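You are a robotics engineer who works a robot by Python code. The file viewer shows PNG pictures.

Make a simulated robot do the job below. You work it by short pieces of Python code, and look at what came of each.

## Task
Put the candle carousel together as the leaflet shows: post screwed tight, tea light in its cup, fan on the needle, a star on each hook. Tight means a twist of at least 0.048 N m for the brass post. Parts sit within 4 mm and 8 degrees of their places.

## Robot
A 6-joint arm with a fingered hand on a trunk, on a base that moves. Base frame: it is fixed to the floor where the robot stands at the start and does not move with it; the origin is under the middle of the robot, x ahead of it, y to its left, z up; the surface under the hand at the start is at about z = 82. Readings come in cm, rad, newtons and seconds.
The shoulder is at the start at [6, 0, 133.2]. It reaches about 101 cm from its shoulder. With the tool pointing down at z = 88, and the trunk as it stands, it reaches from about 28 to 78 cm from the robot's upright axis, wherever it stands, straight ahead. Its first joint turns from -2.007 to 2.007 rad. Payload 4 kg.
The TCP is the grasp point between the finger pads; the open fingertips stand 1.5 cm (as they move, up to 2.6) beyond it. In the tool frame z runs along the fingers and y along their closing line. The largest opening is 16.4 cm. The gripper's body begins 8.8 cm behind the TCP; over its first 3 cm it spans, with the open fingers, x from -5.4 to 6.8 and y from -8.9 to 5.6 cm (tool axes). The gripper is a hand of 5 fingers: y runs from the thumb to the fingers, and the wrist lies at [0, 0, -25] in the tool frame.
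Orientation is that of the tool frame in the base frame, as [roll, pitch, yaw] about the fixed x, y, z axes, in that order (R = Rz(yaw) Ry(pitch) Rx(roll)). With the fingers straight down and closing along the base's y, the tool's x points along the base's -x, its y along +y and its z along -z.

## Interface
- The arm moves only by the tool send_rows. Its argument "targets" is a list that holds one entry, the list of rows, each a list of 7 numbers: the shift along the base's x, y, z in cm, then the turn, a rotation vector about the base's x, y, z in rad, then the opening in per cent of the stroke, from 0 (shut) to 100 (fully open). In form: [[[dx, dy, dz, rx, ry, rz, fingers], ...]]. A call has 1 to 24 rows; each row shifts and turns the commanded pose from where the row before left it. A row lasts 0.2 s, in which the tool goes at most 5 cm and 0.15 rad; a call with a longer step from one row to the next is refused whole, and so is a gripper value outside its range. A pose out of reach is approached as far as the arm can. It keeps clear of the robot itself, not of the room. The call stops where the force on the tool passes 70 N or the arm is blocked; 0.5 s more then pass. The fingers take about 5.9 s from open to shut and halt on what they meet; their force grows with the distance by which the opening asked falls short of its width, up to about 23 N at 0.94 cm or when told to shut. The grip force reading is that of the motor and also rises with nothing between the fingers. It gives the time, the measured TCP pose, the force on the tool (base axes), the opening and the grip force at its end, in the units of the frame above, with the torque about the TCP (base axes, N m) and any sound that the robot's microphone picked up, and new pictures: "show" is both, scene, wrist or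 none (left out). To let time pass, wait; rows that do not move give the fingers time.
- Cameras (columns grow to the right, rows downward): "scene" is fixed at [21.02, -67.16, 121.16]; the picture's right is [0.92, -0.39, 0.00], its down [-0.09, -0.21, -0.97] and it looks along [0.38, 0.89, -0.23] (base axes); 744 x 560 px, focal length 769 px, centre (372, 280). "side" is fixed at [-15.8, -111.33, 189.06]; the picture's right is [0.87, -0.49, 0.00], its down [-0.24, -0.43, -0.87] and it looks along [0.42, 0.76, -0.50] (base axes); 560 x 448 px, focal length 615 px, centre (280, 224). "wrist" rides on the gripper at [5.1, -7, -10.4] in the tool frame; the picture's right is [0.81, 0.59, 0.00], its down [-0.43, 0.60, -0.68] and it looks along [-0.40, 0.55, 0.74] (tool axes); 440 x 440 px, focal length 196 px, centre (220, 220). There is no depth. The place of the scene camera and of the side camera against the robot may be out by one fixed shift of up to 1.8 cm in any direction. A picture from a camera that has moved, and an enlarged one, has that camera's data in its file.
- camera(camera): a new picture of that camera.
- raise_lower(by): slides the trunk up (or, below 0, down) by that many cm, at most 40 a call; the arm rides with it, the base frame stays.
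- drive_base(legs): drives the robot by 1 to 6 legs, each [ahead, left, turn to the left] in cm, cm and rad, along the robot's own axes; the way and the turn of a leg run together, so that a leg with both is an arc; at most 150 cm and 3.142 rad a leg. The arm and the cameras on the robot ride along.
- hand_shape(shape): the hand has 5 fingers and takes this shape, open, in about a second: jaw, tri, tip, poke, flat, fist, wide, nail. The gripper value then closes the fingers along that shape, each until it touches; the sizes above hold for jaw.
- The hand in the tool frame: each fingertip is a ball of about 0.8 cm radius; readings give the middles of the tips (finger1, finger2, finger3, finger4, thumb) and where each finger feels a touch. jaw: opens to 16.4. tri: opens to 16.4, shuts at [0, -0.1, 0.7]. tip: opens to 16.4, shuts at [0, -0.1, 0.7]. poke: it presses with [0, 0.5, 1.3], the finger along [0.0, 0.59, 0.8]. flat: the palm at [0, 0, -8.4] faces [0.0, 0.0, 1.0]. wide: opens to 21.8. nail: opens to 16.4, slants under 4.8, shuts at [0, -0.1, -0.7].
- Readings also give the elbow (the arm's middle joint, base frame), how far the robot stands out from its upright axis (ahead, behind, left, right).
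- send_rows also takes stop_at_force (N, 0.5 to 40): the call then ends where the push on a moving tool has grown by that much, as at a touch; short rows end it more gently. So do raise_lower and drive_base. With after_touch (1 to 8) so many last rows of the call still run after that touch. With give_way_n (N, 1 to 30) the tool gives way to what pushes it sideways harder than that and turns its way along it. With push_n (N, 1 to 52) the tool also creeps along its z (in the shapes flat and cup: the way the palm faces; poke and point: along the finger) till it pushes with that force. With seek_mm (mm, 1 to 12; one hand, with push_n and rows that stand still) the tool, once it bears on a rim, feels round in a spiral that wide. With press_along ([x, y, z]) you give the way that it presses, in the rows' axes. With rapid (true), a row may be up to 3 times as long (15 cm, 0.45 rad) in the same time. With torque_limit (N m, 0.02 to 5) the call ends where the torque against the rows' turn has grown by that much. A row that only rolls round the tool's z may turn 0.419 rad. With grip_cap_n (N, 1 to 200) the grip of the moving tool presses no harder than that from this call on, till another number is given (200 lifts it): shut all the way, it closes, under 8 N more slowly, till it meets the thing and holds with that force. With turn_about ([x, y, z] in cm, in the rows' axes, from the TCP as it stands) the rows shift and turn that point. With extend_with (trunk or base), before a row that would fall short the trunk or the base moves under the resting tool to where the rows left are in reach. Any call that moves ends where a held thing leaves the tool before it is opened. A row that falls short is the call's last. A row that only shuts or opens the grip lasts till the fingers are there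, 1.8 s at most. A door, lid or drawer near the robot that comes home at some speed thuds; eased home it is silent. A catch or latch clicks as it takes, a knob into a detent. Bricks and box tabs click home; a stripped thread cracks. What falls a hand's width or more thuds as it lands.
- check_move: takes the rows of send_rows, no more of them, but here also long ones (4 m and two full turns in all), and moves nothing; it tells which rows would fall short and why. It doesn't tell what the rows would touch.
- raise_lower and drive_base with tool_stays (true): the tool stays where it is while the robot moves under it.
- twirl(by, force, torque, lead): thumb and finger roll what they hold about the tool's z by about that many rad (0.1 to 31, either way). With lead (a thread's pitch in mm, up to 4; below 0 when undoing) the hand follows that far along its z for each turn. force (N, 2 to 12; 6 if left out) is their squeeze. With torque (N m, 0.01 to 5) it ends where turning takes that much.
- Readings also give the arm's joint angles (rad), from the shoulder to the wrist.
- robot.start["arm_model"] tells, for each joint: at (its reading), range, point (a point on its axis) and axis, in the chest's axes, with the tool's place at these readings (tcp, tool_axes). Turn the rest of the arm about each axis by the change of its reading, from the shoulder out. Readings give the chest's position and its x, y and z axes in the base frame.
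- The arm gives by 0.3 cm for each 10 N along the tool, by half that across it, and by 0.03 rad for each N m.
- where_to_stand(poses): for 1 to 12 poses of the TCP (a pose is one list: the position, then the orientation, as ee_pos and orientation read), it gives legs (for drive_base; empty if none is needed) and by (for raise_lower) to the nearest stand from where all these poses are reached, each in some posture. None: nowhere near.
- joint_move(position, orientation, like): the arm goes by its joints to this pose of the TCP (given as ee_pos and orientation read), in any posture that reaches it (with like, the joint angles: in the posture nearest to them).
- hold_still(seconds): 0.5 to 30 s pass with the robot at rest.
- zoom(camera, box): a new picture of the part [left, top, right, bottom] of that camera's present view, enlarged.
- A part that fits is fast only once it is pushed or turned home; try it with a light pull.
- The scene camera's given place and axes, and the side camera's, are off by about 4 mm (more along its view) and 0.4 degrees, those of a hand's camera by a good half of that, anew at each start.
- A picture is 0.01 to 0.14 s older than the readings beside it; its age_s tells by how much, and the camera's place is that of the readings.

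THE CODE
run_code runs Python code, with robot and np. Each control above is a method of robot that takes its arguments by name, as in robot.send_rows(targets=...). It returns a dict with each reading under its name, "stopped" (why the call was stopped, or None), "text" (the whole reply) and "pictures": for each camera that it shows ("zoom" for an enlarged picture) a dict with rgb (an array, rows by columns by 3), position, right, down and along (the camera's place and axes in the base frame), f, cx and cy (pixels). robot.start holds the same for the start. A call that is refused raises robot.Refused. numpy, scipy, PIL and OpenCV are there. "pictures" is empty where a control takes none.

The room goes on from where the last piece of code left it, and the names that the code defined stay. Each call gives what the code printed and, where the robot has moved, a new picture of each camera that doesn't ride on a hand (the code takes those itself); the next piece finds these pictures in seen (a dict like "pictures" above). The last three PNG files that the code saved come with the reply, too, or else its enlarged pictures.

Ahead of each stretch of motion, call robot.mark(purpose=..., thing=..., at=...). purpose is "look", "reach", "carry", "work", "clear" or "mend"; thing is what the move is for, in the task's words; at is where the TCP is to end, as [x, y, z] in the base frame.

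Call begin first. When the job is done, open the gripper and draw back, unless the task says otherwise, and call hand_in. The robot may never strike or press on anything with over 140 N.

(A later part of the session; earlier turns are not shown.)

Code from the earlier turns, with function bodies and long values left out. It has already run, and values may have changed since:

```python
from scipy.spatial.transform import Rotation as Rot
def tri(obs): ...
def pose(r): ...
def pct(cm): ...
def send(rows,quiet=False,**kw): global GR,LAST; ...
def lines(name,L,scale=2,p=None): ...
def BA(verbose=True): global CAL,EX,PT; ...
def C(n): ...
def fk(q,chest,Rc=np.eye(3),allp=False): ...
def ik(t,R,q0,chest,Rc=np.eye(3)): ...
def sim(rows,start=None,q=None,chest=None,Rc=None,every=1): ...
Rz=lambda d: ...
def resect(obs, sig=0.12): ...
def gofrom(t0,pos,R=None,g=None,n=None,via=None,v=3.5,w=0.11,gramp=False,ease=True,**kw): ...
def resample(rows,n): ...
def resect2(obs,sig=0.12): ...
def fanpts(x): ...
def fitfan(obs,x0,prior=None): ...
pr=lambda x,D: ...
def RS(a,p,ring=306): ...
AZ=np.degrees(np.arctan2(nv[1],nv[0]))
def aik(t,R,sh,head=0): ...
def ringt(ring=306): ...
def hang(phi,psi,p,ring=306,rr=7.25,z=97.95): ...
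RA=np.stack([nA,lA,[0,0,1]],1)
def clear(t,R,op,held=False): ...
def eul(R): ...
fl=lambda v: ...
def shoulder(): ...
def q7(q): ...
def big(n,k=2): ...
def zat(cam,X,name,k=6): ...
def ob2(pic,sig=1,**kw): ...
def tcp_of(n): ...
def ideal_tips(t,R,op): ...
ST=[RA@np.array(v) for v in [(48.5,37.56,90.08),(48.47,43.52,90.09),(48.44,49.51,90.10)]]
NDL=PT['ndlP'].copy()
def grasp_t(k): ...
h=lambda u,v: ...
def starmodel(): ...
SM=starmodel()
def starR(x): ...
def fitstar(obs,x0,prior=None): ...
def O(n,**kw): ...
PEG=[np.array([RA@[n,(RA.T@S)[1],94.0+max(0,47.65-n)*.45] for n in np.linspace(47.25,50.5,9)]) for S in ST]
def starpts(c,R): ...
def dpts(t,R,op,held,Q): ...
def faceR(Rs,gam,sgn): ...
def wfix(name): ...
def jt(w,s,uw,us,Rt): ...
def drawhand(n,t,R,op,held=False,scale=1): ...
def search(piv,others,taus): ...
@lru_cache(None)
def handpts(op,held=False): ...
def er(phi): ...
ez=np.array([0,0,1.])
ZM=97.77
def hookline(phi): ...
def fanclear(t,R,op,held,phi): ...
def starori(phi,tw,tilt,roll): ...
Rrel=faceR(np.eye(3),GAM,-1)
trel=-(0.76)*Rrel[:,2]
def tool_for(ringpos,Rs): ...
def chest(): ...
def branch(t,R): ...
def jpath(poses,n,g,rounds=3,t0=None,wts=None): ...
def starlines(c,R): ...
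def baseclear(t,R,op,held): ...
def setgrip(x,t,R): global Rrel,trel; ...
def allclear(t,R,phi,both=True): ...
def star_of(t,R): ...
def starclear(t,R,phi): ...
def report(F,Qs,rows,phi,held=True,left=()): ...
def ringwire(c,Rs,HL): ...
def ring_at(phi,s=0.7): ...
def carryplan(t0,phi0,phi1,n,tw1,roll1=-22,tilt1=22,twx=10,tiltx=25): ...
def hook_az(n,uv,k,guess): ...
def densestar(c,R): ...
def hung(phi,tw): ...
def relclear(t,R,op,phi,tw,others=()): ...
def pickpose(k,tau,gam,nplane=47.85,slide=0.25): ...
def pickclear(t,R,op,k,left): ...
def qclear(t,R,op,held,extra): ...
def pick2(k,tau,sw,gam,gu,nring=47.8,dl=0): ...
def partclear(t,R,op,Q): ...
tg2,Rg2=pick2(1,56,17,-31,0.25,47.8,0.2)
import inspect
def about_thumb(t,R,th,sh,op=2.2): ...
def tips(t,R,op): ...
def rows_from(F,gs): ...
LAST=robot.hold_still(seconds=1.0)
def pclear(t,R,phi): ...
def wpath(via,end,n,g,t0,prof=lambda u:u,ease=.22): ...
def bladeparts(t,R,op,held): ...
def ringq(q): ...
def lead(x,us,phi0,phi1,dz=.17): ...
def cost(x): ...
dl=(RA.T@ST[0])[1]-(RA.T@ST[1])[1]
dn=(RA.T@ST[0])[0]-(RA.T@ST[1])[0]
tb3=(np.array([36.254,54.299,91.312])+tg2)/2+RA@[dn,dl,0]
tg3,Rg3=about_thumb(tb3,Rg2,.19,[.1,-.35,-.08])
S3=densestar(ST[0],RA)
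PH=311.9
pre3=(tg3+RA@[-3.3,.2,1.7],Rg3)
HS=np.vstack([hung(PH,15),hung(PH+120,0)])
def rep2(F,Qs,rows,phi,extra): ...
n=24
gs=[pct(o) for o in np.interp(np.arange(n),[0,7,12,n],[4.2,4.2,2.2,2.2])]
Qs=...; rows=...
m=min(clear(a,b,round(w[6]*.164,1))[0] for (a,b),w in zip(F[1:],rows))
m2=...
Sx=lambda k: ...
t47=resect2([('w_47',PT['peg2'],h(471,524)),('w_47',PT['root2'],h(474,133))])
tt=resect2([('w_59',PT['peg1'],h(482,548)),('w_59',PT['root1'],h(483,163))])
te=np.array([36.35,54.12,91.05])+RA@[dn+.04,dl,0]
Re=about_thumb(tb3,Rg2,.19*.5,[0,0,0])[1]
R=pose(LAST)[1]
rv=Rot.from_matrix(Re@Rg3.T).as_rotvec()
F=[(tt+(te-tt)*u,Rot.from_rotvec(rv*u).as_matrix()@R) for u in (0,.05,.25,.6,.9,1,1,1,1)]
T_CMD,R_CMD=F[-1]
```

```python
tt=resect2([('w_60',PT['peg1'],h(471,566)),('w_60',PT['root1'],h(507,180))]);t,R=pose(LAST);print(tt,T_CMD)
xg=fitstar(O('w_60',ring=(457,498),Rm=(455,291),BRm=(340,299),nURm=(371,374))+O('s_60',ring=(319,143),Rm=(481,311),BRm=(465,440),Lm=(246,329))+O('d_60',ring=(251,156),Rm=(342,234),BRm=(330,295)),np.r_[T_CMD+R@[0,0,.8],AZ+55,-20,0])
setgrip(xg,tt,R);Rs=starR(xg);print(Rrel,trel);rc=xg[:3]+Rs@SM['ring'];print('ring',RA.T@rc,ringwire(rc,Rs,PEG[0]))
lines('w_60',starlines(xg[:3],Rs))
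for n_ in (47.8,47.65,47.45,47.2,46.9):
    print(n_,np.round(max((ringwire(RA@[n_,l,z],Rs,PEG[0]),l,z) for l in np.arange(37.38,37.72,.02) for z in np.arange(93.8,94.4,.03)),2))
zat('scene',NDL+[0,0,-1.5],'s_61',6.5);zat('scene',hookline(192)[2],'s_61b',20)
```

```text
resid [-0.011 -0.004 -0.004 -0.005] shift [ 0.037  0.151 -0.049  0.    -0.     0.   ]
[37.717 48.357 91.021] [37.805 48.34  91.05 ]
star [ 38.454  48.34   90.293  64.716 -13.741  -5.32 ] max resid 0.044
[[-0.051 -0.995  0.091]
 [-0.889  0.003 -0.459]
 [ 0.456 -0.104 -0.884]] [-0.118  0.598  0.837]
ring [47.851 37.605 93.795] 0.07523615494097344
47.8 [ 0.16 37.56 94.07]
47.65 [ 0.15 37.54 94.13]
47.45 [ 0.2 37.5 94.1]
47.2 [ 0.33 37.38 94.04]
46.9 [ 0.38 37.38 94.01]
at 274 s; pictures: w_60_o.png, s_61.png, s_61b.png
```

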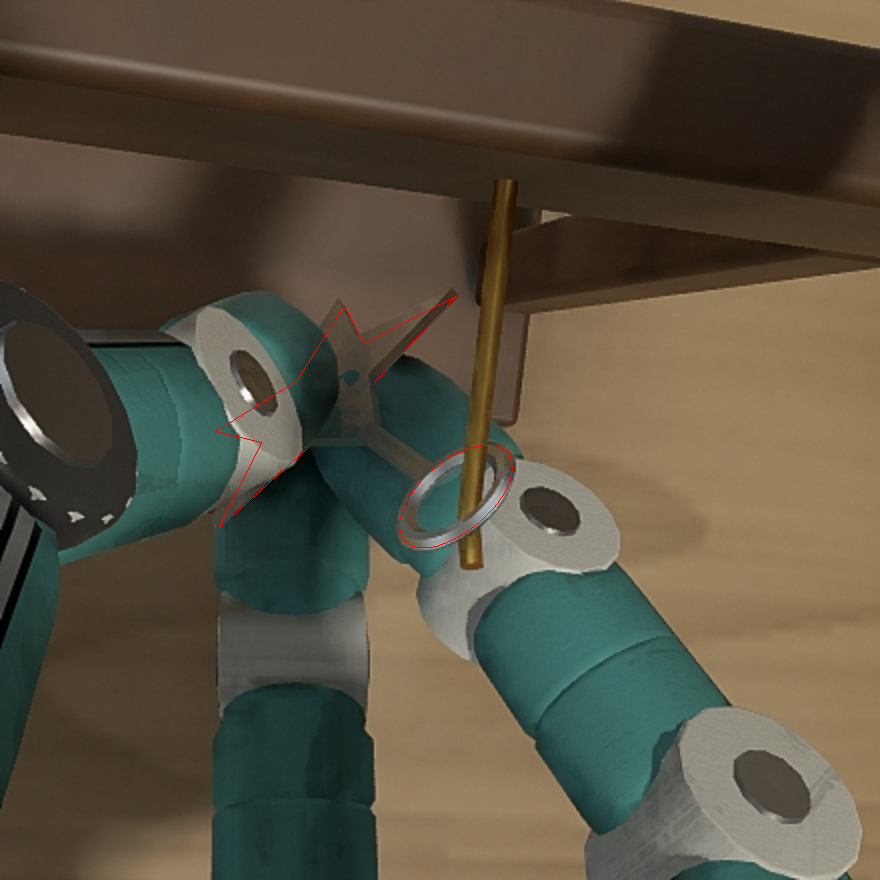

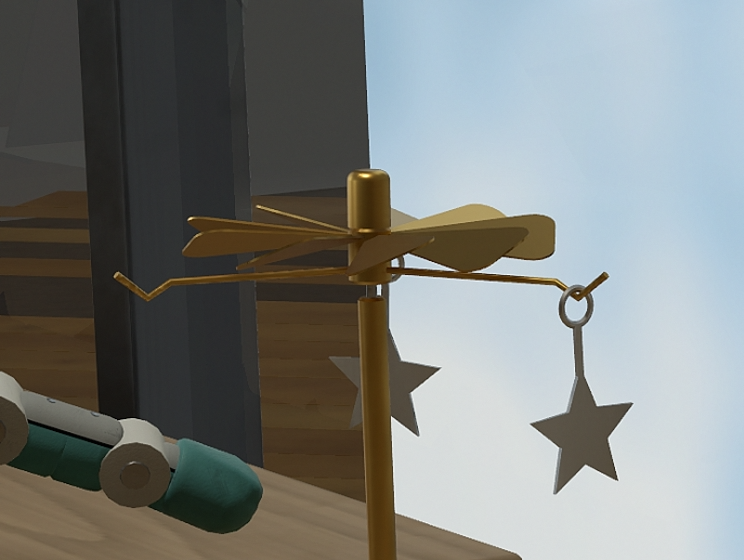

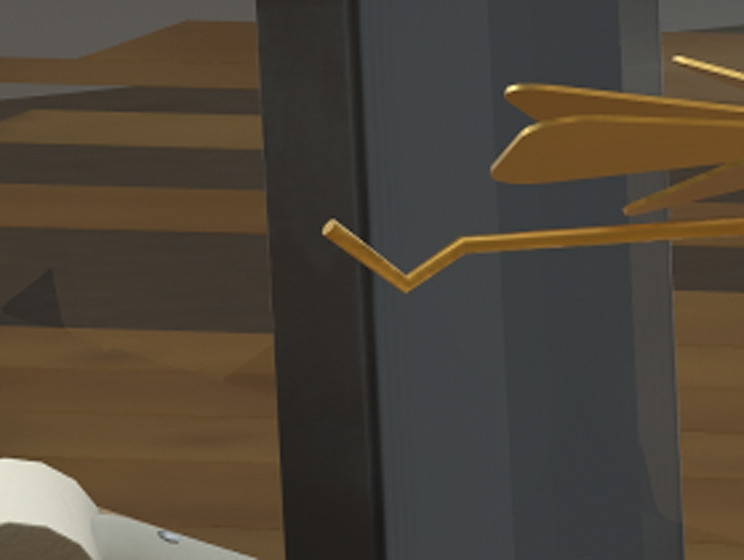

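```python
obs=[('s_61b','tip0',(328,227)),('s_61b','val0',(406,287)),('s_61b','knee0',(464,245)),('s_61','tip1',(606,276)),('s_61','val1',(579,298)),('s_61','top',(368,170)),('s_61','mouth',(372,283)),
     ('d_58','tip0',(92,264)),('d_58','val0',(115,274)),('d_58','tip1',(483,239)),('d_58','top',(275,142))]
xf3=fitfan(obs,[*NDL[:2],ZM,0,0,np.radians(192)]);D=fanpts(xf3);PHI=np.degrees(xf3[5]);tip=D['tip0'];dw=D['val0']-tip;dw/=np.linalg.norm(dw);print(tip,D['val0'])
HO=[hung(PHI+120,25),hung(PHI+240,15)]
for tw in (20,26,32):
  for tilt in (22,28,34):
    for roll in (-22,-27):
        t,Rt=tool_for(tip+.75*dw,starori(PHI,tw,tilt,roll))
        try:q=branch(t,Rt)
        except Exception as e: q=None
        t1=t-.1*er(PHI)-.4*ez
        print(tw,tilt,roll,np.round(pclear(t,Rt,PHI),1),np.round(pclear(t-.9*dw,Rt,PHI)[:3],1),np.round(relclear(t1,Rt,4.2,PHI,tw,HO),1),round(dpts(t1,Rt,4.2,False,np.vstack(HO)),1),None if q is None else np.round(q[3:],2))
```

```text
fan [56.005 71.5   97.679] [ -3.144   2.258 191.852] resid [ 0.04 -0.02  0.01  0.02 -0.09 -0.01 -0.01 -0.04 -0.03  0.06  0.04 -0.02 -0.02  0.04  0.   -0.05  0.01  0.11  0.01 -0.02  0.03 -0.08]
[48.512 69.967 98.71 ] [49.353 70.107 97.918]
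20 22 -22 [0.4 2.1 1.1 7.3 2.9] [0.4 2.9 0.5] [0.3 0.7 2.  2.4 6.5 3.4] 5.0 [ 0.91  2.23 -1.35 -0.16]
20 22 -27 [0.7 2.1 1.1 7.  2.3] [0.6 2.8 0.5] [0.3 1.  2.  2.4 6.3 2.5] 5.0 [ 0.98  2.13 -1.31 -0.09]
20 28 -22 [-0.   1.6  1.1  7.4  3.3] [0.6 2.3 0.6] [-0.1  1.   1.3  2.3  6.5  3.9] 4.1 [ 0.8   2.22 -1.45 -0.27]
20 28 -27 [0.4 1.5 1.1 7.1 2.7] [0.9 2.3 0.6] [-0.   1.3  1.3  2.3  6.2  3.1] 4.2 [ 0.9   2.13 -1.39 -0.2 ]
20 34 -22 [-0.5  0.9  1.1  7.5  3.9] [0.1 1.7 0.7] [-0.5  1.1  0.6  2.3  6.5  4.2] 3.1 [ 0.67  2.21 -1.54 -0.38]
20 34 -27 [-0.   0.9  1.1  7.2  3.4] [0.6 1.7 0.7] [-0.5  1.6  0.6  2.3  6.3  3.7] 3.3 [ 0.8   2.13 -1.48 -0.32]
26 22 -22 [0.4 1.7 1.1 6.8 3. ] [0.8 2.5 0.6] [0.3 1.  1.7 2.4 6.  3.7] 5.1 [ 1.04  2.2  -1.23 -0.17]
26 22 -27 [0.9 1.7 1.1 6.6 2.4] [0.9 2.4 0.5] [0.3 1.3 1.7 2.4 5.7 2.7] 5.3 [ 1.11  2.09 -1.19 -0.1 ]
26 28 -22 [-0.   1.2  1.1  6.9  3.4] [0.6 1.9 0.6] [-0.1  1.4  1.   2.4  6.   4. ] 4.5 [ 0.96  2.19 -1.32 -0.27]
26 28 -27 [0.4 1.1 1.1 6.6 2.8] [1.1 1.9 0.6] [-0.   1.7  1.   2.4  5.7  3.3] 5.0 [ 1.04  2.09 -1.27 -0.2 ]
26 34 -22 [-0.5  0.7  1.2  7.   4. ] [0.1 1.4 0.7] [-0.4  1.1  0.3  2.3  6.1  4.2] 3.8 [ 0.86  2.18 -1.41 -0.37]
26 34 -27 [-0.   0.6  1.2  6.7  3.5] [0.6 1.3 0.7] [-0.5  1.6  0.4  2.3  5.8  3.7] 4.1 [ 0.97  2.09 -1.35 -0.3 ]
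32 22 -22 [0.4 1.3 1.1 6.4 3.1] [1.  2.  0.6] [0.3 1.4 1.4 2.5 5.5 3.9] 5.3 [ 1.16  2.16 -1.12 -0.2 ]
32 22 -27 [0.9 1.3 1.1 6.2 2.5] [1.3 2.  0.5] [0.3 1.7 1.6 2.5 5.3 3. ] 5.6 [ 1.22  2.04 -1.08 -0.1 ]
32 28 -22 [-0.   0.8  1.2  6.4  3.6] [0.6 1.5 0.7] [-0.   1.7  0.7  2.4  5.5  4. ] 4.8 [ 1.08  2.16 -1.21 -0.29]
32 28 -27 [0.4 0.7 1.1 6.2 2.9] [1.1 1.4 0.6] [-0.   2.   0.9  2.4  5.3  3.4] 5.6 [ 1.16  2.05 -1.16 -0.2 ]
32 34 -22 [-0.5  0.3  1.2  6.6  4.1] [0.1 1.  0.8] [-0.4  1.1  0.1  2.4  5.7  4.2] 4.3 [ 1.01  2.15 -1.29 -0.38]
32 34 -27 [-0.   0.2  1.2  6.3  3.5] [0.6 0.9 0.7] [-0.5  1.6  0.3  2.4  5.4  3.7] 5.1 [ 1.1   2.05 -1.23 -0.3 ]
at 274 s; pictures: none, as the robot has not moved
```

```python
res=[]
for tw in (24,28,32):
  for tilt in (14,18,22):
    for roll in (-26,-29,-32):
        t,Rt=tool_for(tip+.75*dw,starori(PHI,tw,tilt,roll));t1=t-.1*er(PHI)-.4*ez;up=np.array([0,0,.2])
        a=pclear(t-up,Rt,PHI);b=pclear(t-.9*dw-up,Rt,PHI)[:3];c_=pclear(t1-up,Rt,PHI)
        best=max((min(relclear(t1+s*(er(PHI-90+da)*np.cos(el)+ez*np.sin(el)),Rt,4.2,PHI,tw,HO).min() for s in (1.5,3,4.5)),da,el) for da in (-5,5,15,25) for el in (0,.2))
        print(tw,tilt,roll,np.round(a,1),np.round(b,1),np.round(c_,1),np.round(best,2))
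```

```text
24 14 -26 [0.6 2.5 1.3 6.8 2. ] [0.5 3.2 0.6] [0.7 2.2 1.4 6.9 1.6] [1.19 5.   0.  ]
24 14 -29 [0.7 2.5 1.3 6.7 1.8] [0.6 3.2 0.5] [1.  2.2 1.4 6.8 1.4] [1.12 5.   0.  ]
24 14 -32 [0.8 2.5 1.3 6.7 1.3] [0.7 3.2 0.5] [1.1 2.2 1.3 6.7 1. ] [ 1.1 15.   0. ]
24 18 -26 [0.8 2.1 1.3 6.8 2.1] [0.7 2.8 0.6] [0.4 1.8 1.3 6.8 1.7] [1.05 5.   0.  ]
24 18 -29 [1.  2.1 1.3 6.6 1.8] [0.8 2.8 0.6] [0.7 1.8 1.3 6.7 1.4] [1.03 5.   0.  ]
24 18 -32 [1.1 2.1 1.3 6.5 1.5] [0.9 2.8 0.6] [1.  1.8 1.3 6.6 1.2] [0.94 5.   0.  ]
24 22 -26 [0.6 1.7 1.2 6.7 2.3] [0.9 2.5 0.7] [0.2 1.5 1.2 6.7 1.9] [0.81 5.   0.  ]
24 22 -29 [0.9 1.7 1.2 6.6 2. ] [1.  2.4 0.6] [0.5 1.4 1.2 6.6 1.6] [0.84 5.   0.  ]
24 22 -32 [1.2 1.7 1.2 6.5 1.7] [1.1 2.4 0.6] [0.8 1.4 1.2 6.5 1.3] [0.85 5.   0.  ]
28 14 -26 [0.8 2.2 1.3 6.5 2.1] [0.8 2.9 0.6] [0.7 2.  1.4 6.6 1.7] [ 1.14 15.    0.  ]
28 14 -29 [0.9 2.2 1.3 6.5 1.8] [0.9 2.9 0.6] [1.  1.9 1.4 6.5 1.4] [ 1.17 15.    0.  ]
28 14 -32 [1.  2.2 1.3 6.4 1.5] [0.9 2.9 0.6] [1.3 1.9 1.4 6.5 1.2] [ 1.2 15.   0. ]
28 18 -26 [0.8 1.8 1.3 6.5 2.2] [1.  2.5 0.7] [0.4 1.6 1.3 6.5 1.8] [0.93 5.   0.  ]
28 18 -29 [1.1 1.8 1.3 6.4 1.8] [1.1 2.5 0.6] [0.7 1.5 1.3 6.4 1.4] [ 0.93 15.    0.  ]
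28 18 -32 [1.2 1.8 1.3 6.3 1.6] [1.1 2.5 0.6] [1.  1.5 1.3 6.3 1.2] [ 0.97 15.    0.  ]
28 22 -26 [0.6 1.5 1.3 6.4 2.4] [1.2 2.2 0.7] [0.2 1.2 1.3 6.4 2. ] [0.85 5.   0.  ]
28 22 -29 [0.9 1.4 1.3 6.3 2. ] [1.3 2.2 0.7] [0.5 1.2 1.3 6.3 1.6] [0.77 5.   0.  ]
28 22 -32 [1.2 1.4 1.3 6.2 1.7] [1.3 2.2 0.6] [0.8 1.1 1.3 6.2 1.3] [ 0.73 15.    0.  ]
32 14 -26 [1.  1.9 1.3 6.3 2.1] [1.1 2.6 0.6] [0.7 1.7 1.4 6.3 1.7] [ 1.25 15.    0.  ]
32 14 -29 [1.1 1.9 1.3 6.2 1.8] [1.1 2.6 0.6] [1.  1.6 1.4 6.3 1.4] [ 1.23 15.    0.  ]
32 14 -32 [1.2 1.9 1.3 6.2 1.6] [1.1 2.6 0.6] [1.3 1.6 1.4 6.2 1.2] [ 1.14 15.    0.  ]
32 18 -26 [0.8 1.5 1.3 6.2 2.2] [1.2 2.2 0.7] [0.4 1.3 1.4 6.2 1.8] [ 1. 15.  0.]
32 18 -29 [1.1 1.5 1.3 6.1 1.9] [1.3 2.2 0.7] [0.7 1.3 1.4 6.2 1.5] [ 1.03 15.    0.  ]
32 18 -32 [1.4 1.5 1.3 6.  1.6] [1.3 2.2 0.6] [1.  1.3 1.4 6.1 1.2] [ 1.06 15.    0.  ]
32 22 -26 [0.6 1.2 1.3 6.2 2.4] [1.2 1.9 0.7] [0.2 0.9 1.3 6.2 2. ] [ 0.76 15.    0.  ]
32 22 -29 [0.9 1.1 1.3 6.1 2.1] [1.5 1.8 0.7] [0.5 0.9 1.3 6.1 1.7] [ 0.79 15.    0.  ]
32 22 -32 [1.2 1.1 1.3 6.  1.7] [1.5 1.9 0.7] [0.8 0.9 1.3 6.  1.3] [ 0.84 15.    0.  ]
at 274 s; pictures: none, as the robot has not moved
```

```python
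x2=fitstar(O('s_61',ring=(576,306),L=(531,424),R=(633,403),BL=(555,494),BR=(619,482),nB=(585,464))+O('d_58',ring=(458,260),Lm=(429,357),Rm=(499,319),BLm=(447,403),BRm=(490,380)),np.r_[D['val1']-[0,0,4.03],PHI+120+180+15,0,0])
print('twist2',(x2[3]-(PHI+120))%360-180,D['val1'],x2[:3]+starR(x2)@[0,0,4.03])
zat('scene',D['val2']-[0,0,3],'s_61c',16);zat('side',D['val2']-[0,0,3],'d_61c',16)
x1=fitstar(O('s_51',ring=(570,317),L=(523,435),R=(631,414),BL=(550,504),BR=(616,491),nB=(581,475))+O('d_51',ring=(454,271),Lm=(423,366),Rm=(498,330),BLm=(443,412),BRm=(490,391)),np.r_[hookline(309)[4]-[0,0,4.03],309+180+15,0,0])
print('twist1 (before the turn)',(x1[3]-309.15)%360-180)
```

```text
star [ 60.598  66.561  93.877 471.648   0.253  -1.548] max resid 0.048
twist2 -20.20422994317954 [60.54  66.432 97.678] [60.49  66.537 97.905]
star [ 60.389  66.353  93.628 467.335   0.355  -2.226] max resid 0.054
twist1 (before the turn) -21.81522679478479
at 274 s; pictures: s_61c.png, d_61c.png
```

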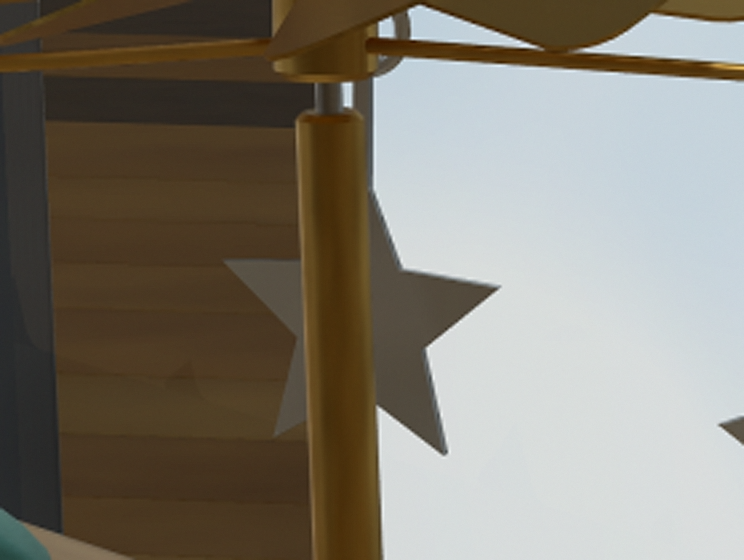

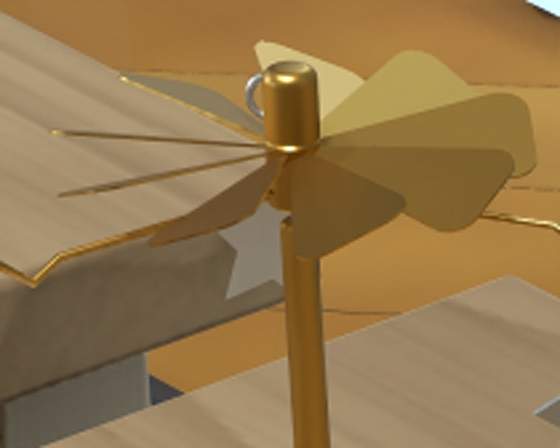

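```python
TW,TI,RO=30,14,-29;Rh=starori(PHI,TW,TI,RO);dap=-er(PHI)*np.cos(.1)-ez*np.sin(.1)
pre=tool_for(tip-1.5*dap,Rh);l0=37.55
way=[(47.82,l0+.03,93.93),(47.72,l0,94.08),(47.5,l0-.04,94.14),(47.15,l0-.12,94.25),(46.6,l0-.2,94.55),(45.8,l0-.25,95.15)]
F0=[(tt,R)]+[tool_for(RA@w,Rs) for w in way]
src=inspect.getsource(wpath).replace('def wpath','def wpath2').replace('wv=np.minimum(1,np.minimum(k,1-k)/ease)','wv=np.minimum(1,np.minimum(k+.55*ease,1-k)/ease)');exec(src)
rows1,F1,Q1=wpath2([RA@[42.,38.3,97],RA@[45,53,101.5],pre[0]-5*dap+[0,0,.9]],pre,18,0.,F0[-1][0],prof=lambda u:np.sin(np.clip((u-.05)/.9,0,1)*np.pi/2)**1.6,ease=.25)
F=F0+F1[1:];rows=rows_from(F,0.);Qs=np.vstack([[branch(*f) for f in F0],Q1[1:]])
report(F,Qs,rows,PHI,True,())
print([round(float(ringwire(RA@w,Rs,PEG[0])),2) for w in way],[round(float(dpts(*f,0,False,np.vstack(HO))),1) for f in F[-5:]],[round(float(clear(*f,0,False)[0]),1) for f in F])
```

```text
[37.693 48.325 91.157] [0.762 0.356 1.098] fan 20.4 rack 1.0 base 4.4 pegs 1.2 star 0.2 0.1 0.0
[37.602 48.273 91.307] [0.759 0.359 1.1  ] fan 20.4 rack 1.1 base 4.5 pegs 1.3 star 0.1 0.2 0.0
[37.398 48.182 91.367] [0.763 0.36  1.094] fan 20.6 rack 1.3 base 4.6 pegs 1.3 star 0.2 0.2 0.0
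[37.076 48.023 91.477] [0.769 0.362 1.085] fan 20.9 rack 1.7 base 4.7 pegs 1.4 star 0.2 0.4 0.0
[36.56  47.817 91.777] [0.772 0.367 1.076] fan 21.3 rack 1.7 base 5.0 pegs 1.2 star 0.5 0.6 0.0
[35.793 47.583 92.377] [0.769 0.376 1.072] fan 21.9 rack 1.7 base 5.6 pegs 1.0 star 1.2 1.0 0.0
[34.796 47.438 93.571] [0.769 0.376 1.072] fan 22.6 rack 2.8 base 6.7 pegs 1.0 star 1.2 1.6 0.013
[33.491 47.469 95.191] [0.794 0.348 1.052] fan 23.4 rack 4.7 base 8.1 pegs 2.2 star 2.0 2.1 0.038
[32.431 48.717 96.823] [0.862 0.271 0.999] fan 23.3 rack 6.0 base 9.2 pegs 3.9 star 2.8 2.3 0.065
[31.977 50.76  97.912] [0.955 0.164 0.924] fan 22.3 rack 6.2 base 9.8 pegs 4.1 star 4.0 2.4 0.073
[31.757 52.958 98.752] [1.066 0.036 0.836] fan 21.1 rack 6.3 base 10.0 pegs 4.5 star 3.6 2.4 0.079
[31.668 55.214 99.453] [ 1.189 -0.104  0.738] fan 19.9 rack 6.3 base 10.2 pegs 5.2 star 4.3 2.4 0.081
[ 31.825  57.501 100.022] [ 1.317 -0.251  0.636] fan 18.5 rack 6.1 base 10.3 pegs 5.0 star 4.4 2.4 0.082
[ 32.376  59.766 100.385] [ 1.445 -0.398  0.534] fan 16.6 rack 5.5 base 10.2 pegs 4.8 star 4.1 2.4 0.082
[ 33.439  61.868 100.444] [ 1.568 -0.539  0.436] fan 14.5 rack 4.7 base 10.0 pegs 5.0 star 4.3 2.4 0.084
[ 35.011  63.593 100.14 ] [ 1.681 -0.669  0.346] fan 12.2 rack 3.7 base 9.5 pegs 5.5 star 2.9 2.4 0.087
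[36.922 64.828 99.526] [ 1.78  -0.782  0.268] fan 10.0 rack 2.8 base 8.7 pegs 5.5 star 2.0 2.4 0.086
[38.941 65.829 98.808] [ 1.861 -0.875  0.203] fan 7.9 rack 2.3 base 8.0 pegs 5.8 star 2.0 2.4 0.073
[40.993 66.765 98.098] [ 1.922 -0.944  0.155] fan 5.6 rack 2.4 base 7.3 pegs 6.7 star 3.7 2.4 0.053
[43.101 67.578 97.404] [ 1.959 -0.987  0.126] fan 3.5 rack 3.1 base 6.6 pegs 7.7 star 5.3 2.4 0.031
[44.801 68.051 96.888] [ 1.971 -1.001  0.116] fan 2.0 rack 3.7 base 5.2 pegs 8.5 star 3.7 1.8 0.014
[46.036 68.321 96.53 ] [ 1.971 -1.001  0.116] fan 1.3 rack 4.2 base 4.1 pegs 9.0 star 2.4 1.3 0.012
[46.779 68.477 96.317] [ 1.971 -1.001  0.116] fan 1.0 rack 4.6 base 3.5 pegs 9.3 star 1.7 0.8 0.008
[47.026 68.529 96.246] [ 1.971 -1.001  0.116] fan 0.9 rack 4.8 base 3.3 pegs 9.4 star 1.4 0.3 0.003
[0.12, 0.14, 0.17, 0.19, 0.3, 1.12] [12.0, 10.6, 9.6, 8.9, 8.7] [1.0, 1.0, 1.1, 1.3, 1.7, 2.2, 2.9, 3.9, 5.1, 6.0, 6.2, 6.3, 6.3, 6.1, 5.5, 4.7, 3.7, 2.8, 2.3, 2.4, 3.1, 3.7, 4.2, 4.6, 4.8]
at 274 s; pictures: none, as the robot has not moved
```

```python
robot.mark(purpose='carry',thing='third star',at=fl(pre[0]))
send(rows);T_CMD,R_CMD=pre
c,Rq=star_of(*pre);wfix('w_62');zat('scene',tip+[0,0,-1.],'s_62',10);zat('side',tip+[0,0,-1.],'d_62',12)
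```

```text
time_s: 278.9
ee_pos: [46.88, 68.69, 96.03]
orientation: [2.87, -0.952, -0.564]
contact_force: [-1.1, 0.1, 0.5]
wrist_torque: [0.02, 0.0, 0.03]
opening: 0.0
grip_force: 5.6
fingertips: [[9.32, -3.03, 0.35], [0.67, 0.68, 0.86], [-0.6, 0.58, 0.91], [-9.33, -3.15, 0.31], [0.07, -0.7, 0.65]]
touch: [-, -, -, -, [0.03, -0.19, 0.75]]
joint angles: [-0.307, 0.703, 0.0, 1.403, 1.97, -0.995, 0.115]
joints allow a turn about the tool's z of: [2.793, -3.142]
robot x, y, heading: [-31.8, 65.82, 0.001]
chest position: [-31.92, 65.91, 103.09]
at 279 s; pictures: scene, side, w_62.png, s_62.png, d_62.png
```

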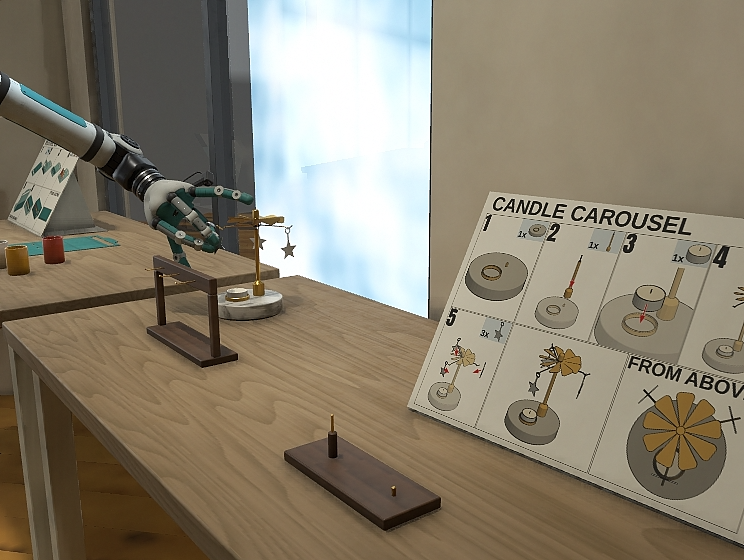

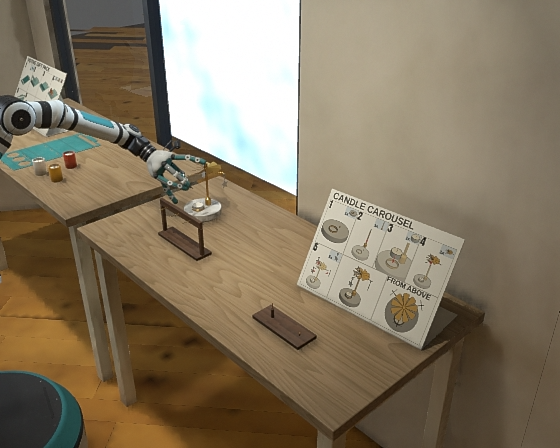

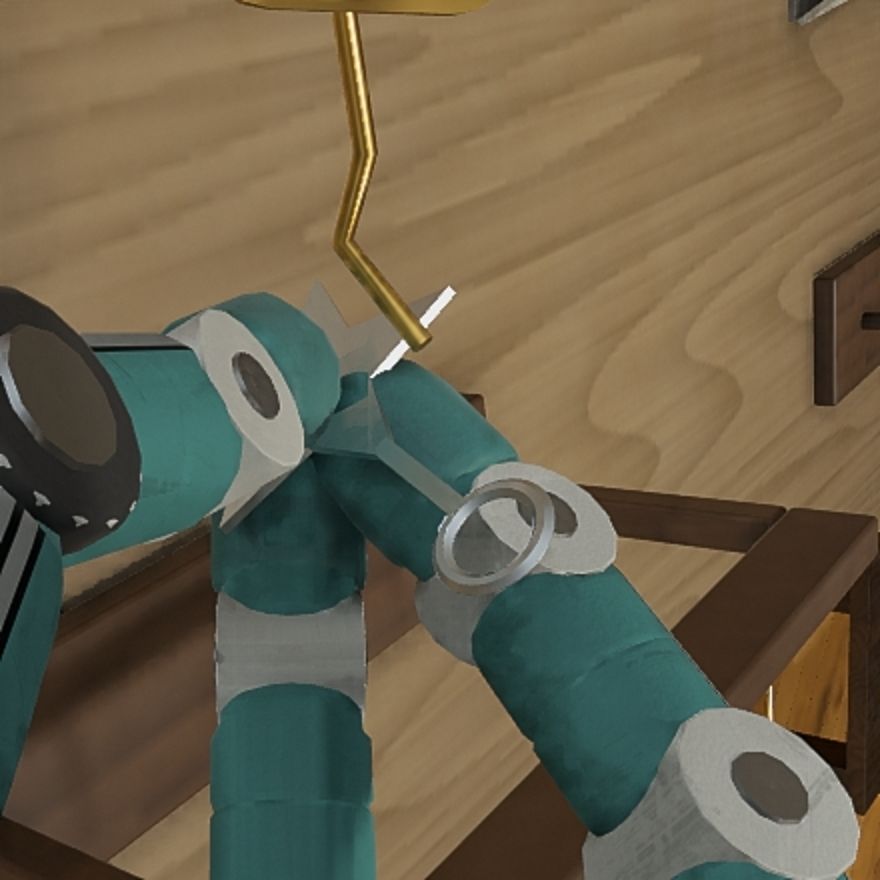

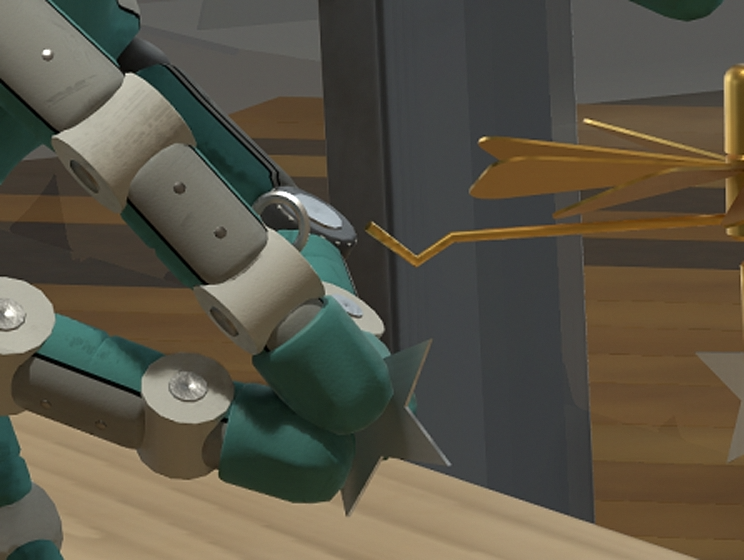

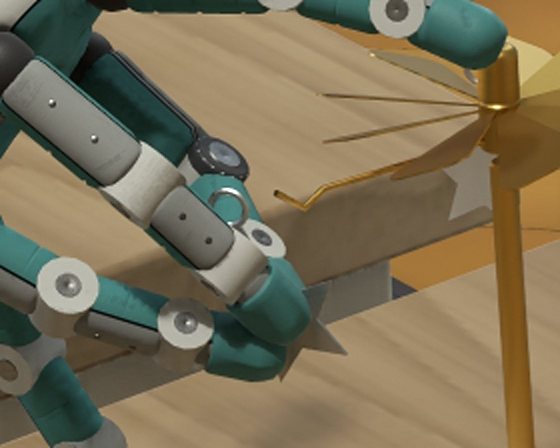

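```python
tt=resect2([('w_62',D['tip0'],h(422,344)),('w_62',D['val0'],h(344,243)),('w_62',D['knee0'],h(366,153))]);t,R=pose(LAST);print(tt,T_CMD)
xg=fitstar(O('w_62',ring=(495,536),Rm=(452,289),Lm=(224,529),BRm=(318,283),nURm=(372,375))+O('s_62',ring=(280,222),R=(430,340),BR=(447,466),BL=(346,516),nB=(382,456),nR=(405,406))+O('d_62',ring=(227,208),Rm=(327,283),BRm=(348,355),BLm=(281,381)),np.r_[c,42,10,-29])
Rs=starR(xg);rc=xg[:3]+Rs@SM['ring'];print('ring',rc,'wanted',tip-1.5*dap)
M={}
for k,a,b,d in [('tip0',(422,344),(369,226),(276,193)),('val0',(344,243),(417,262),(304,207)),('knee0',(366,153),(452,237),(323,188)),('ring',(495,536),(280,222),(227,208))]:
    X=tri([(C('w_62'),h(*a)),(C('s_62'),b),(C('d_62'),d)]);print(k,X,D.get(k));M[k]=X[0]
setgrip(xg,tt,R);print(Rrel,trel);lines('w_62',starlines(xg[:3],Rs))
tip=M['tip0'];dw=M['val0']-tip;dw/=np.linalg.norm(dw)
HL=np.vstack([np.linspace(M['tip0'],M['val0'],5),np.linspace(M['val0'],M['knee0'],4)])
for tw,ti,ro in [(xg[3]-PHI+180,xg[4],xg[5]),(30,12,-29),(26,10,-29),(26,14,-31),(22,10,-29)]:
    Rq=starori(PHI,tw,ti,ro)
    print(np.round([tw,ti,ro]),[(np.round(pclear(tool_for(p,Rq)[0]-[0,0,.2],Rq@Rrel,PHI)[[0,1,4]],1),round(float(dpts(*tool_for(p,Rq),0,True,HL)),2),round(float(ringwire(p,Rq,HL)),2)) for p in (tip-.15*dw,tip+.7*dw,tip+1.1*dw)])
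```

```text
resid [ 0.013 -0.048 -0.047 -0.039  0.026  0.066] shift [ 0.181  0.004 -0.091  0.    -0.     0.   ]
[47.11  68.629 96.294] [47.026 68.529 96.246]
star [ 47.796  67.898  95.732  49.102   4.788 -26.731] max resid 0.137
ring [46.741 69.168 98.954] wanted [47.052 69.66  98.86 ]
tip0 (array([48.478, 69.953, 98.69 ]), [0.01, 0.02, 0.01]) [48.512 69.967 98.71 ]
val0 (array([49.333, 70.107, 97.973]), [0.02, 0.02, 0.01]) [49.353 70.107 97.918]
knee0 (array([50.022, 70.284, 98.346]), [0.01, 0.02, 0.02]) [49.958 70.255 98.357]
ring (array([46.739, 69.186, 98.969]), [0.01, 0.04, 0.03]) None
[[ 0.018 -0.995 -0.101]
 [-0.881  0.032 -0.473]
 [ 0.473  0.098 -0.875]] [0.057 0.634 0.956]
[ 37.   5. -27.] [(array([0.9, 2.1, 2.5]), 0.84, 0.21), (array([1. , 1.4, 1.8]), 0.6, 0.21), (array([1.1, 1.1, 1.5]), 0.49, 0.21)]
[ 30  12 -29] [(array([1. , 2. , 2.1]), 0.87, 0.28), (array([1.1, 1.3, 1.5]), 0.48, 0.28), (array([0.9, 0.9, 1.2]), 0.33, 0.24)]
[ 26  10 -29] [(array([0.7, 2.4, 2. ]), 0.87, 0.28), (array([0.8, 1.7, 1.3]), 0.48, 0.28), (array([1. , 1.3, 1. ]), 0.32, 0.27)]
[ 26  14 -31] [(array([1.1, 2.1, 1.8]), 0.87, 0.3), (array([1.2, 1.3, 1.1]), 0.44, 0.3), (array([0.9, 0.9, 0.8]), 0.27, 0.24)]
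[ 22  10 -29] [(array([0.5, 2.7, 1.8]), 0.87, 0.3), (array([0.7, 1.9, 1.1]), 0.45, 0.3), (array([0.7, 1.5, 0.8]), 0.29, 0.28)]
at 279 s; pictures: w_62_o.png
```

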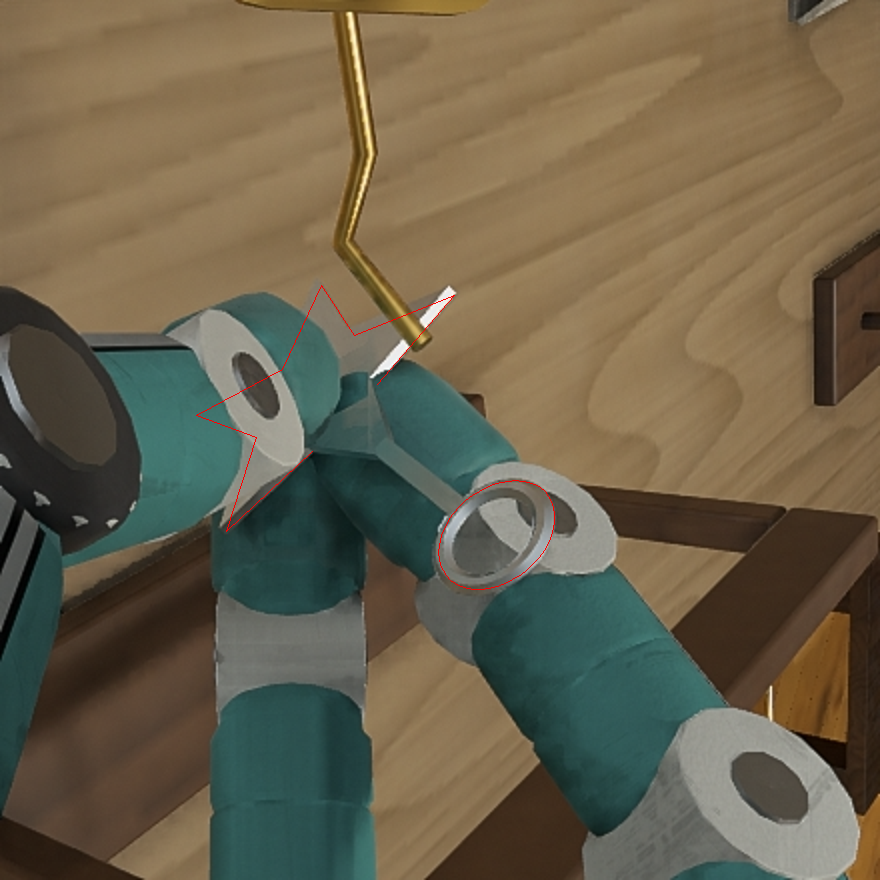

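```python
Rq=starori(PHI,32,8,-28);p_0=M['ring'];e=rc-p_0
P_=[p_0+(tip-.9*dap-p_0)*u for u in (.12,.45,.85)]+[tip-.55*dap+[0,0,.03],tip-.15*dw,tip+.2*dw,tip+.48*dw,tip+.65*dw,tip+.7*dw]
rv=Rot.from_matrix(Rq@Rs.T).as_rotvec()
F=[(tt,R)]+[tool_for(p+e,Rot.from_rotvec(rv*u).as_matrix()@Rs) for p,u in zip(P_,(.1,.4,.75,.95,1,1,1,1,1))]
print([np.round(pclear(f[0]-[0,0,.2],f[1],PHI)[[0,1,4]],1) for f in F],[round(float(dpts(*f,0,True,HL)),2) for f in F])
robot.mark(purpose='carry',thing='third star',at=fl(F[-1][0]))
send(rows_from(F,0.));T_CMD,R_CMD=F[-1]
wfix('w_63');zat('scene',tip+[0,0,-1.],'s_63',10);zat('side',tip+[0,0,-1.],'d_63',12)
```

```text
[array([2. , 3.5, 3.2]), array([1.9, 3.4, 3.1]), array([1.7, 3.1, 2.8]), array([1.4, 2.8, 2.5]), array([1.1, 2.5, 2.3]), array([0.8, 2.2, 2.2]), array([0.9, 1.9, 1.9]), array([0.9, 1.7, 1.7]), array([1. , 1.6, 1.6]), array([1. , 1.5, 1.6])] [1.02, 0.99, 0.95, 0.96, 0.98, 0.87, 0.77, 0.63, 0.56, 0.55]
time_s: 281.2
ee_pos: [49.03, 69.3, 95.39]
orientation: [2.763, -0.962, -0.567]
contact_force: [-1.1, 0.2, -0.2]
wrist_torque: [0.0, 0.02, 0.02]
opening: 0.0
grip_force: 5.0
fingertips: [[9.32, -3.03, 0.35], [0.67, 0.68, 0.86], [-0.6, 0.58, 0.91], [-9.33, -3.15, 0.31], [0.07, -0.7, 0.65]]
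touch: [-, -, -, -, [-0.02, -0.26, 0.68]]
joint angles: [-0.325, 0.857, 0.0, 1.173, 2.012, -1.15, 0.047]
joints allow a turn about the tool's z of: [2.967, -2.967]
robot x, y, heading: [-31.8, 65.82, 0.001]
chest position: [-31.89, 65.93, 103.09]
at 281 s; pictures: scene, side, w_63.png, s_63.png, d_63.png
```

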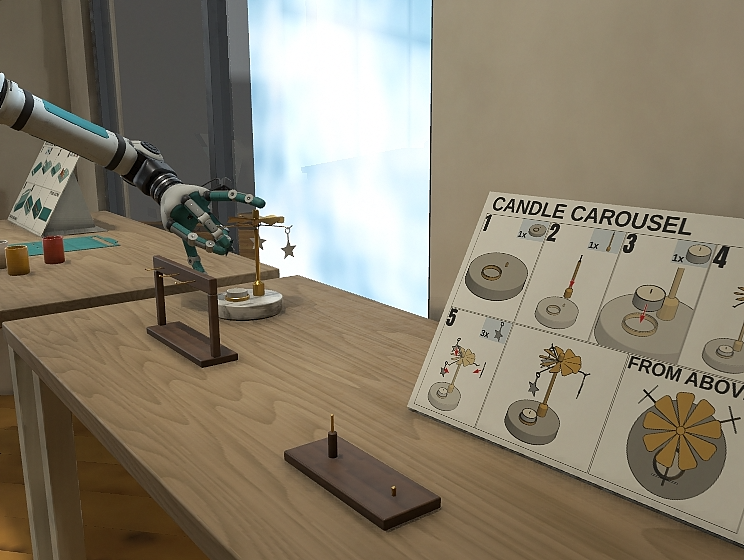

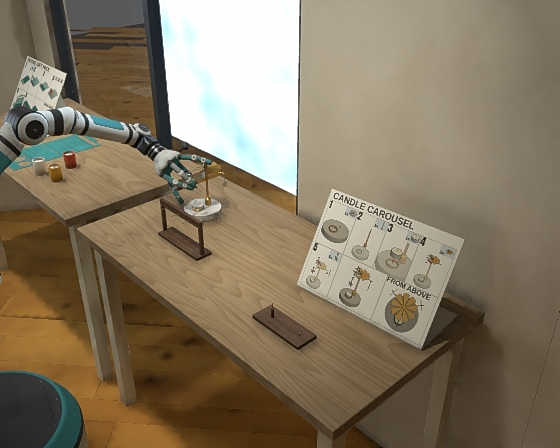

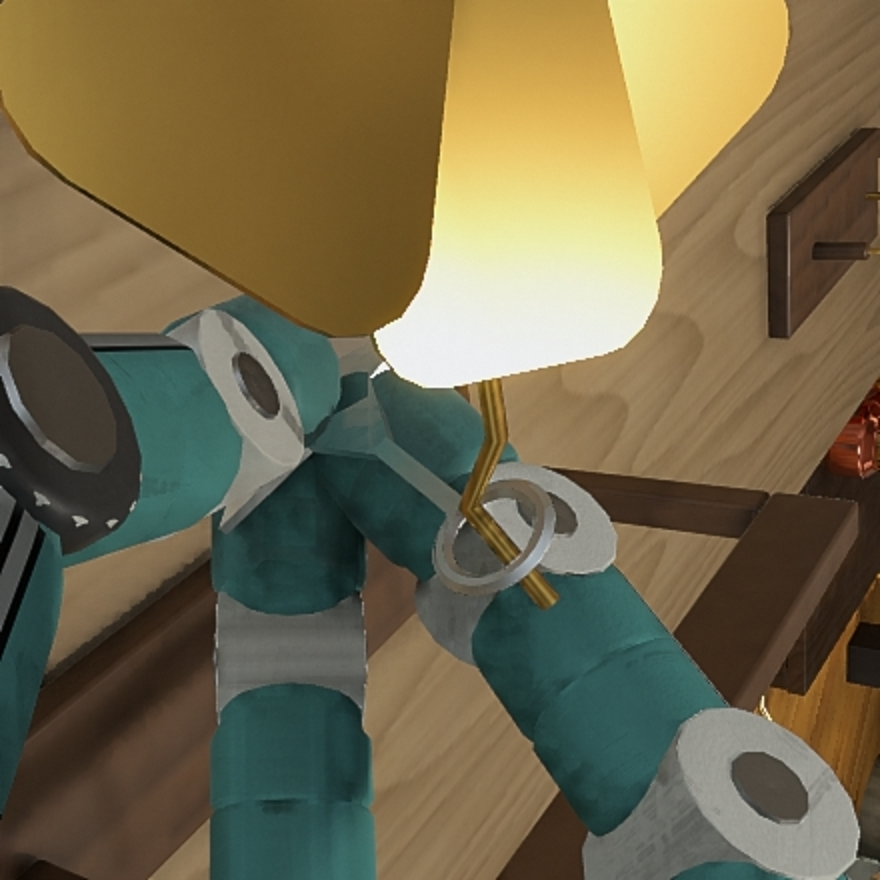

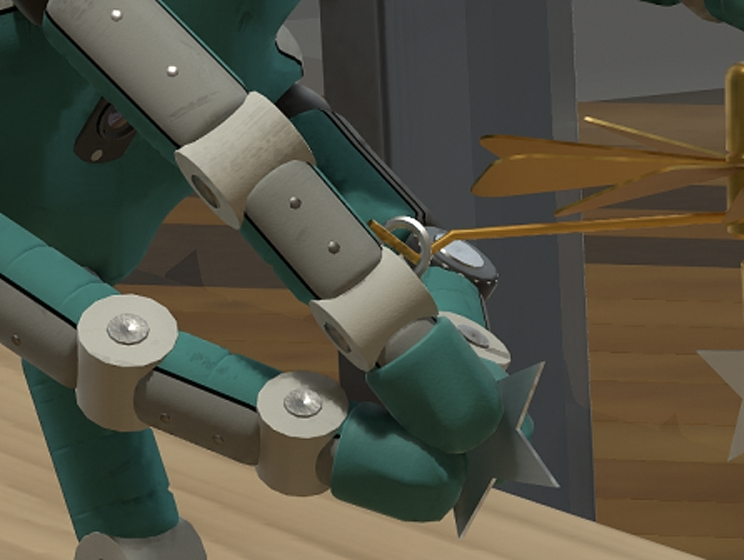

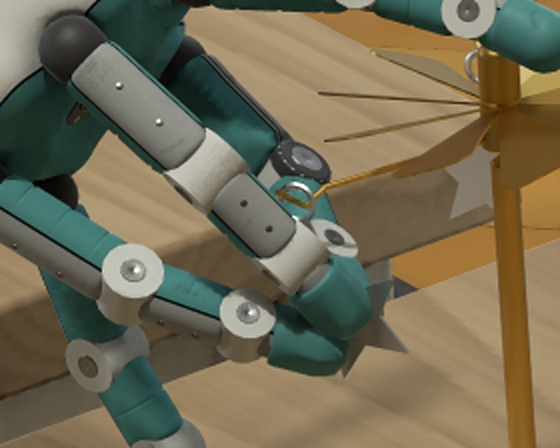

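```python
R=pose(LAST)[1];t1=T_CMD-.16*er(PHI)-.33*ez
print(np.round(pclear(t1-[0,0,.2],R,PHI),2),dpts(t1,R,0,True,HL),ringwire(tip+.7*dw+t1-T_CMD,Rq,HL))
for op in (1,2,3,3.6,4.2): print(op,np.round(relclear(t1,R,op,PHI,0,HO),2),[np.round(partclear(t1,R,op,hung(PHI,w)),2) for w in (0,20)])
for op in (2.6,3,3.6,4.2):
    print(op,max((round(float(min(relclear(t1+s*(er(PHI-90+da)*np.cos(el)+ez*np.sin(el)),R,op,PHI,0,HO).min() for s in (1,2,3,4.5))),2),da,el) for da in (0,5,10,15,20,25,30) for el in (-.1,0,.1,.2,.3)))
```

```text
[0.93 1.21 0.62 7.32 1.25] 0.5218163068536588 0.14516272374922654
1 [0.24 1.05 2.1  0.78 7.13 1.57] [array([0.73, 0.26, 0.28]), array([ 0.99,  0.75, -0.03])]
2 [0.65 1.06 2.1  1.05 6.93 1.57] [array([1.12, 0.68, 0.67]), array([1.29, 1.17, 0.39])]
3 [1.07 1.07 2.1  1.35 6.73 1.57] [array([1.45, 1.14, 1.09]), array([1.6 , 1.62, 0.85])]
3.6 [1.34 1.07 2.1  1.55 6.61 1.57] [array([1.66, 1.42, 1.36]), array([1.81, 1.89, 1.14])]
4.2 [1.62 1.08 2.1  1.74 6.5  1.57] [array([1.88, 1.71, 1.64]), array([2.03, 2.17, 1.42])]
2.6 (0.54, 10, -0.1)
3 (0.59, 10, -0.1)
3.6 (0.79, 15, -0.1)
4.2 (0.9, 15, -0.1)
at 281 s; pictures: none, as the robot has not moved
```

```python
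robot.mark(purpose='carry',thing='third star',at=fl(t1))
send(rows_from([(T_CMD,R),((T_CMD+t1)/2,R),(t1,R)],0.),quiet=True);T_CMD=t1
robot.mark(purpose='clear',thing='third star',at=fl(t1))
send([[0,0,0,0,0,0,pct(o)] for o in (1.3,2.2,3.4)])
wfix('w_64');zat('scene',tip+[0,0,-2.5],'s_64',10);zat('side',tip+[0,0,-2.5],'d_64',12)
```

```text
time_s: 284.3
ee_pos: [49.25, 69.37, 95.1]
orientation: [2.763, -0.962, -0.567]
contact_force: [0.0, 0.9, 0.0]
mean force: [-0.02, 0.08, -0.19]
wrist_torque: [0.01, -0.01, -0.04]
opening: 3.25
grip_force: 0.1
fingertips: [[11.07, -3.51, -0.76], [1.35, 1.96, 0.67], [-1.57, 1.96, 0.57], [-11.37, -3.63, -1.15], [0.01, -2.53, 0.69]]
joint angles: [-0.325, 0.866, 0.0, 1.166, 2.012, -1.15, 0.051]
joints allow a turn about the tool's z of: [2.967, -2.967]
robot x, y, heading: [-31.8, 65.82, 0.001]
chest position: [-31.89, 65.93, 103.09]
at 284 s; pictures: scene, side, w_64.png, s_64.png, d_64.png
```

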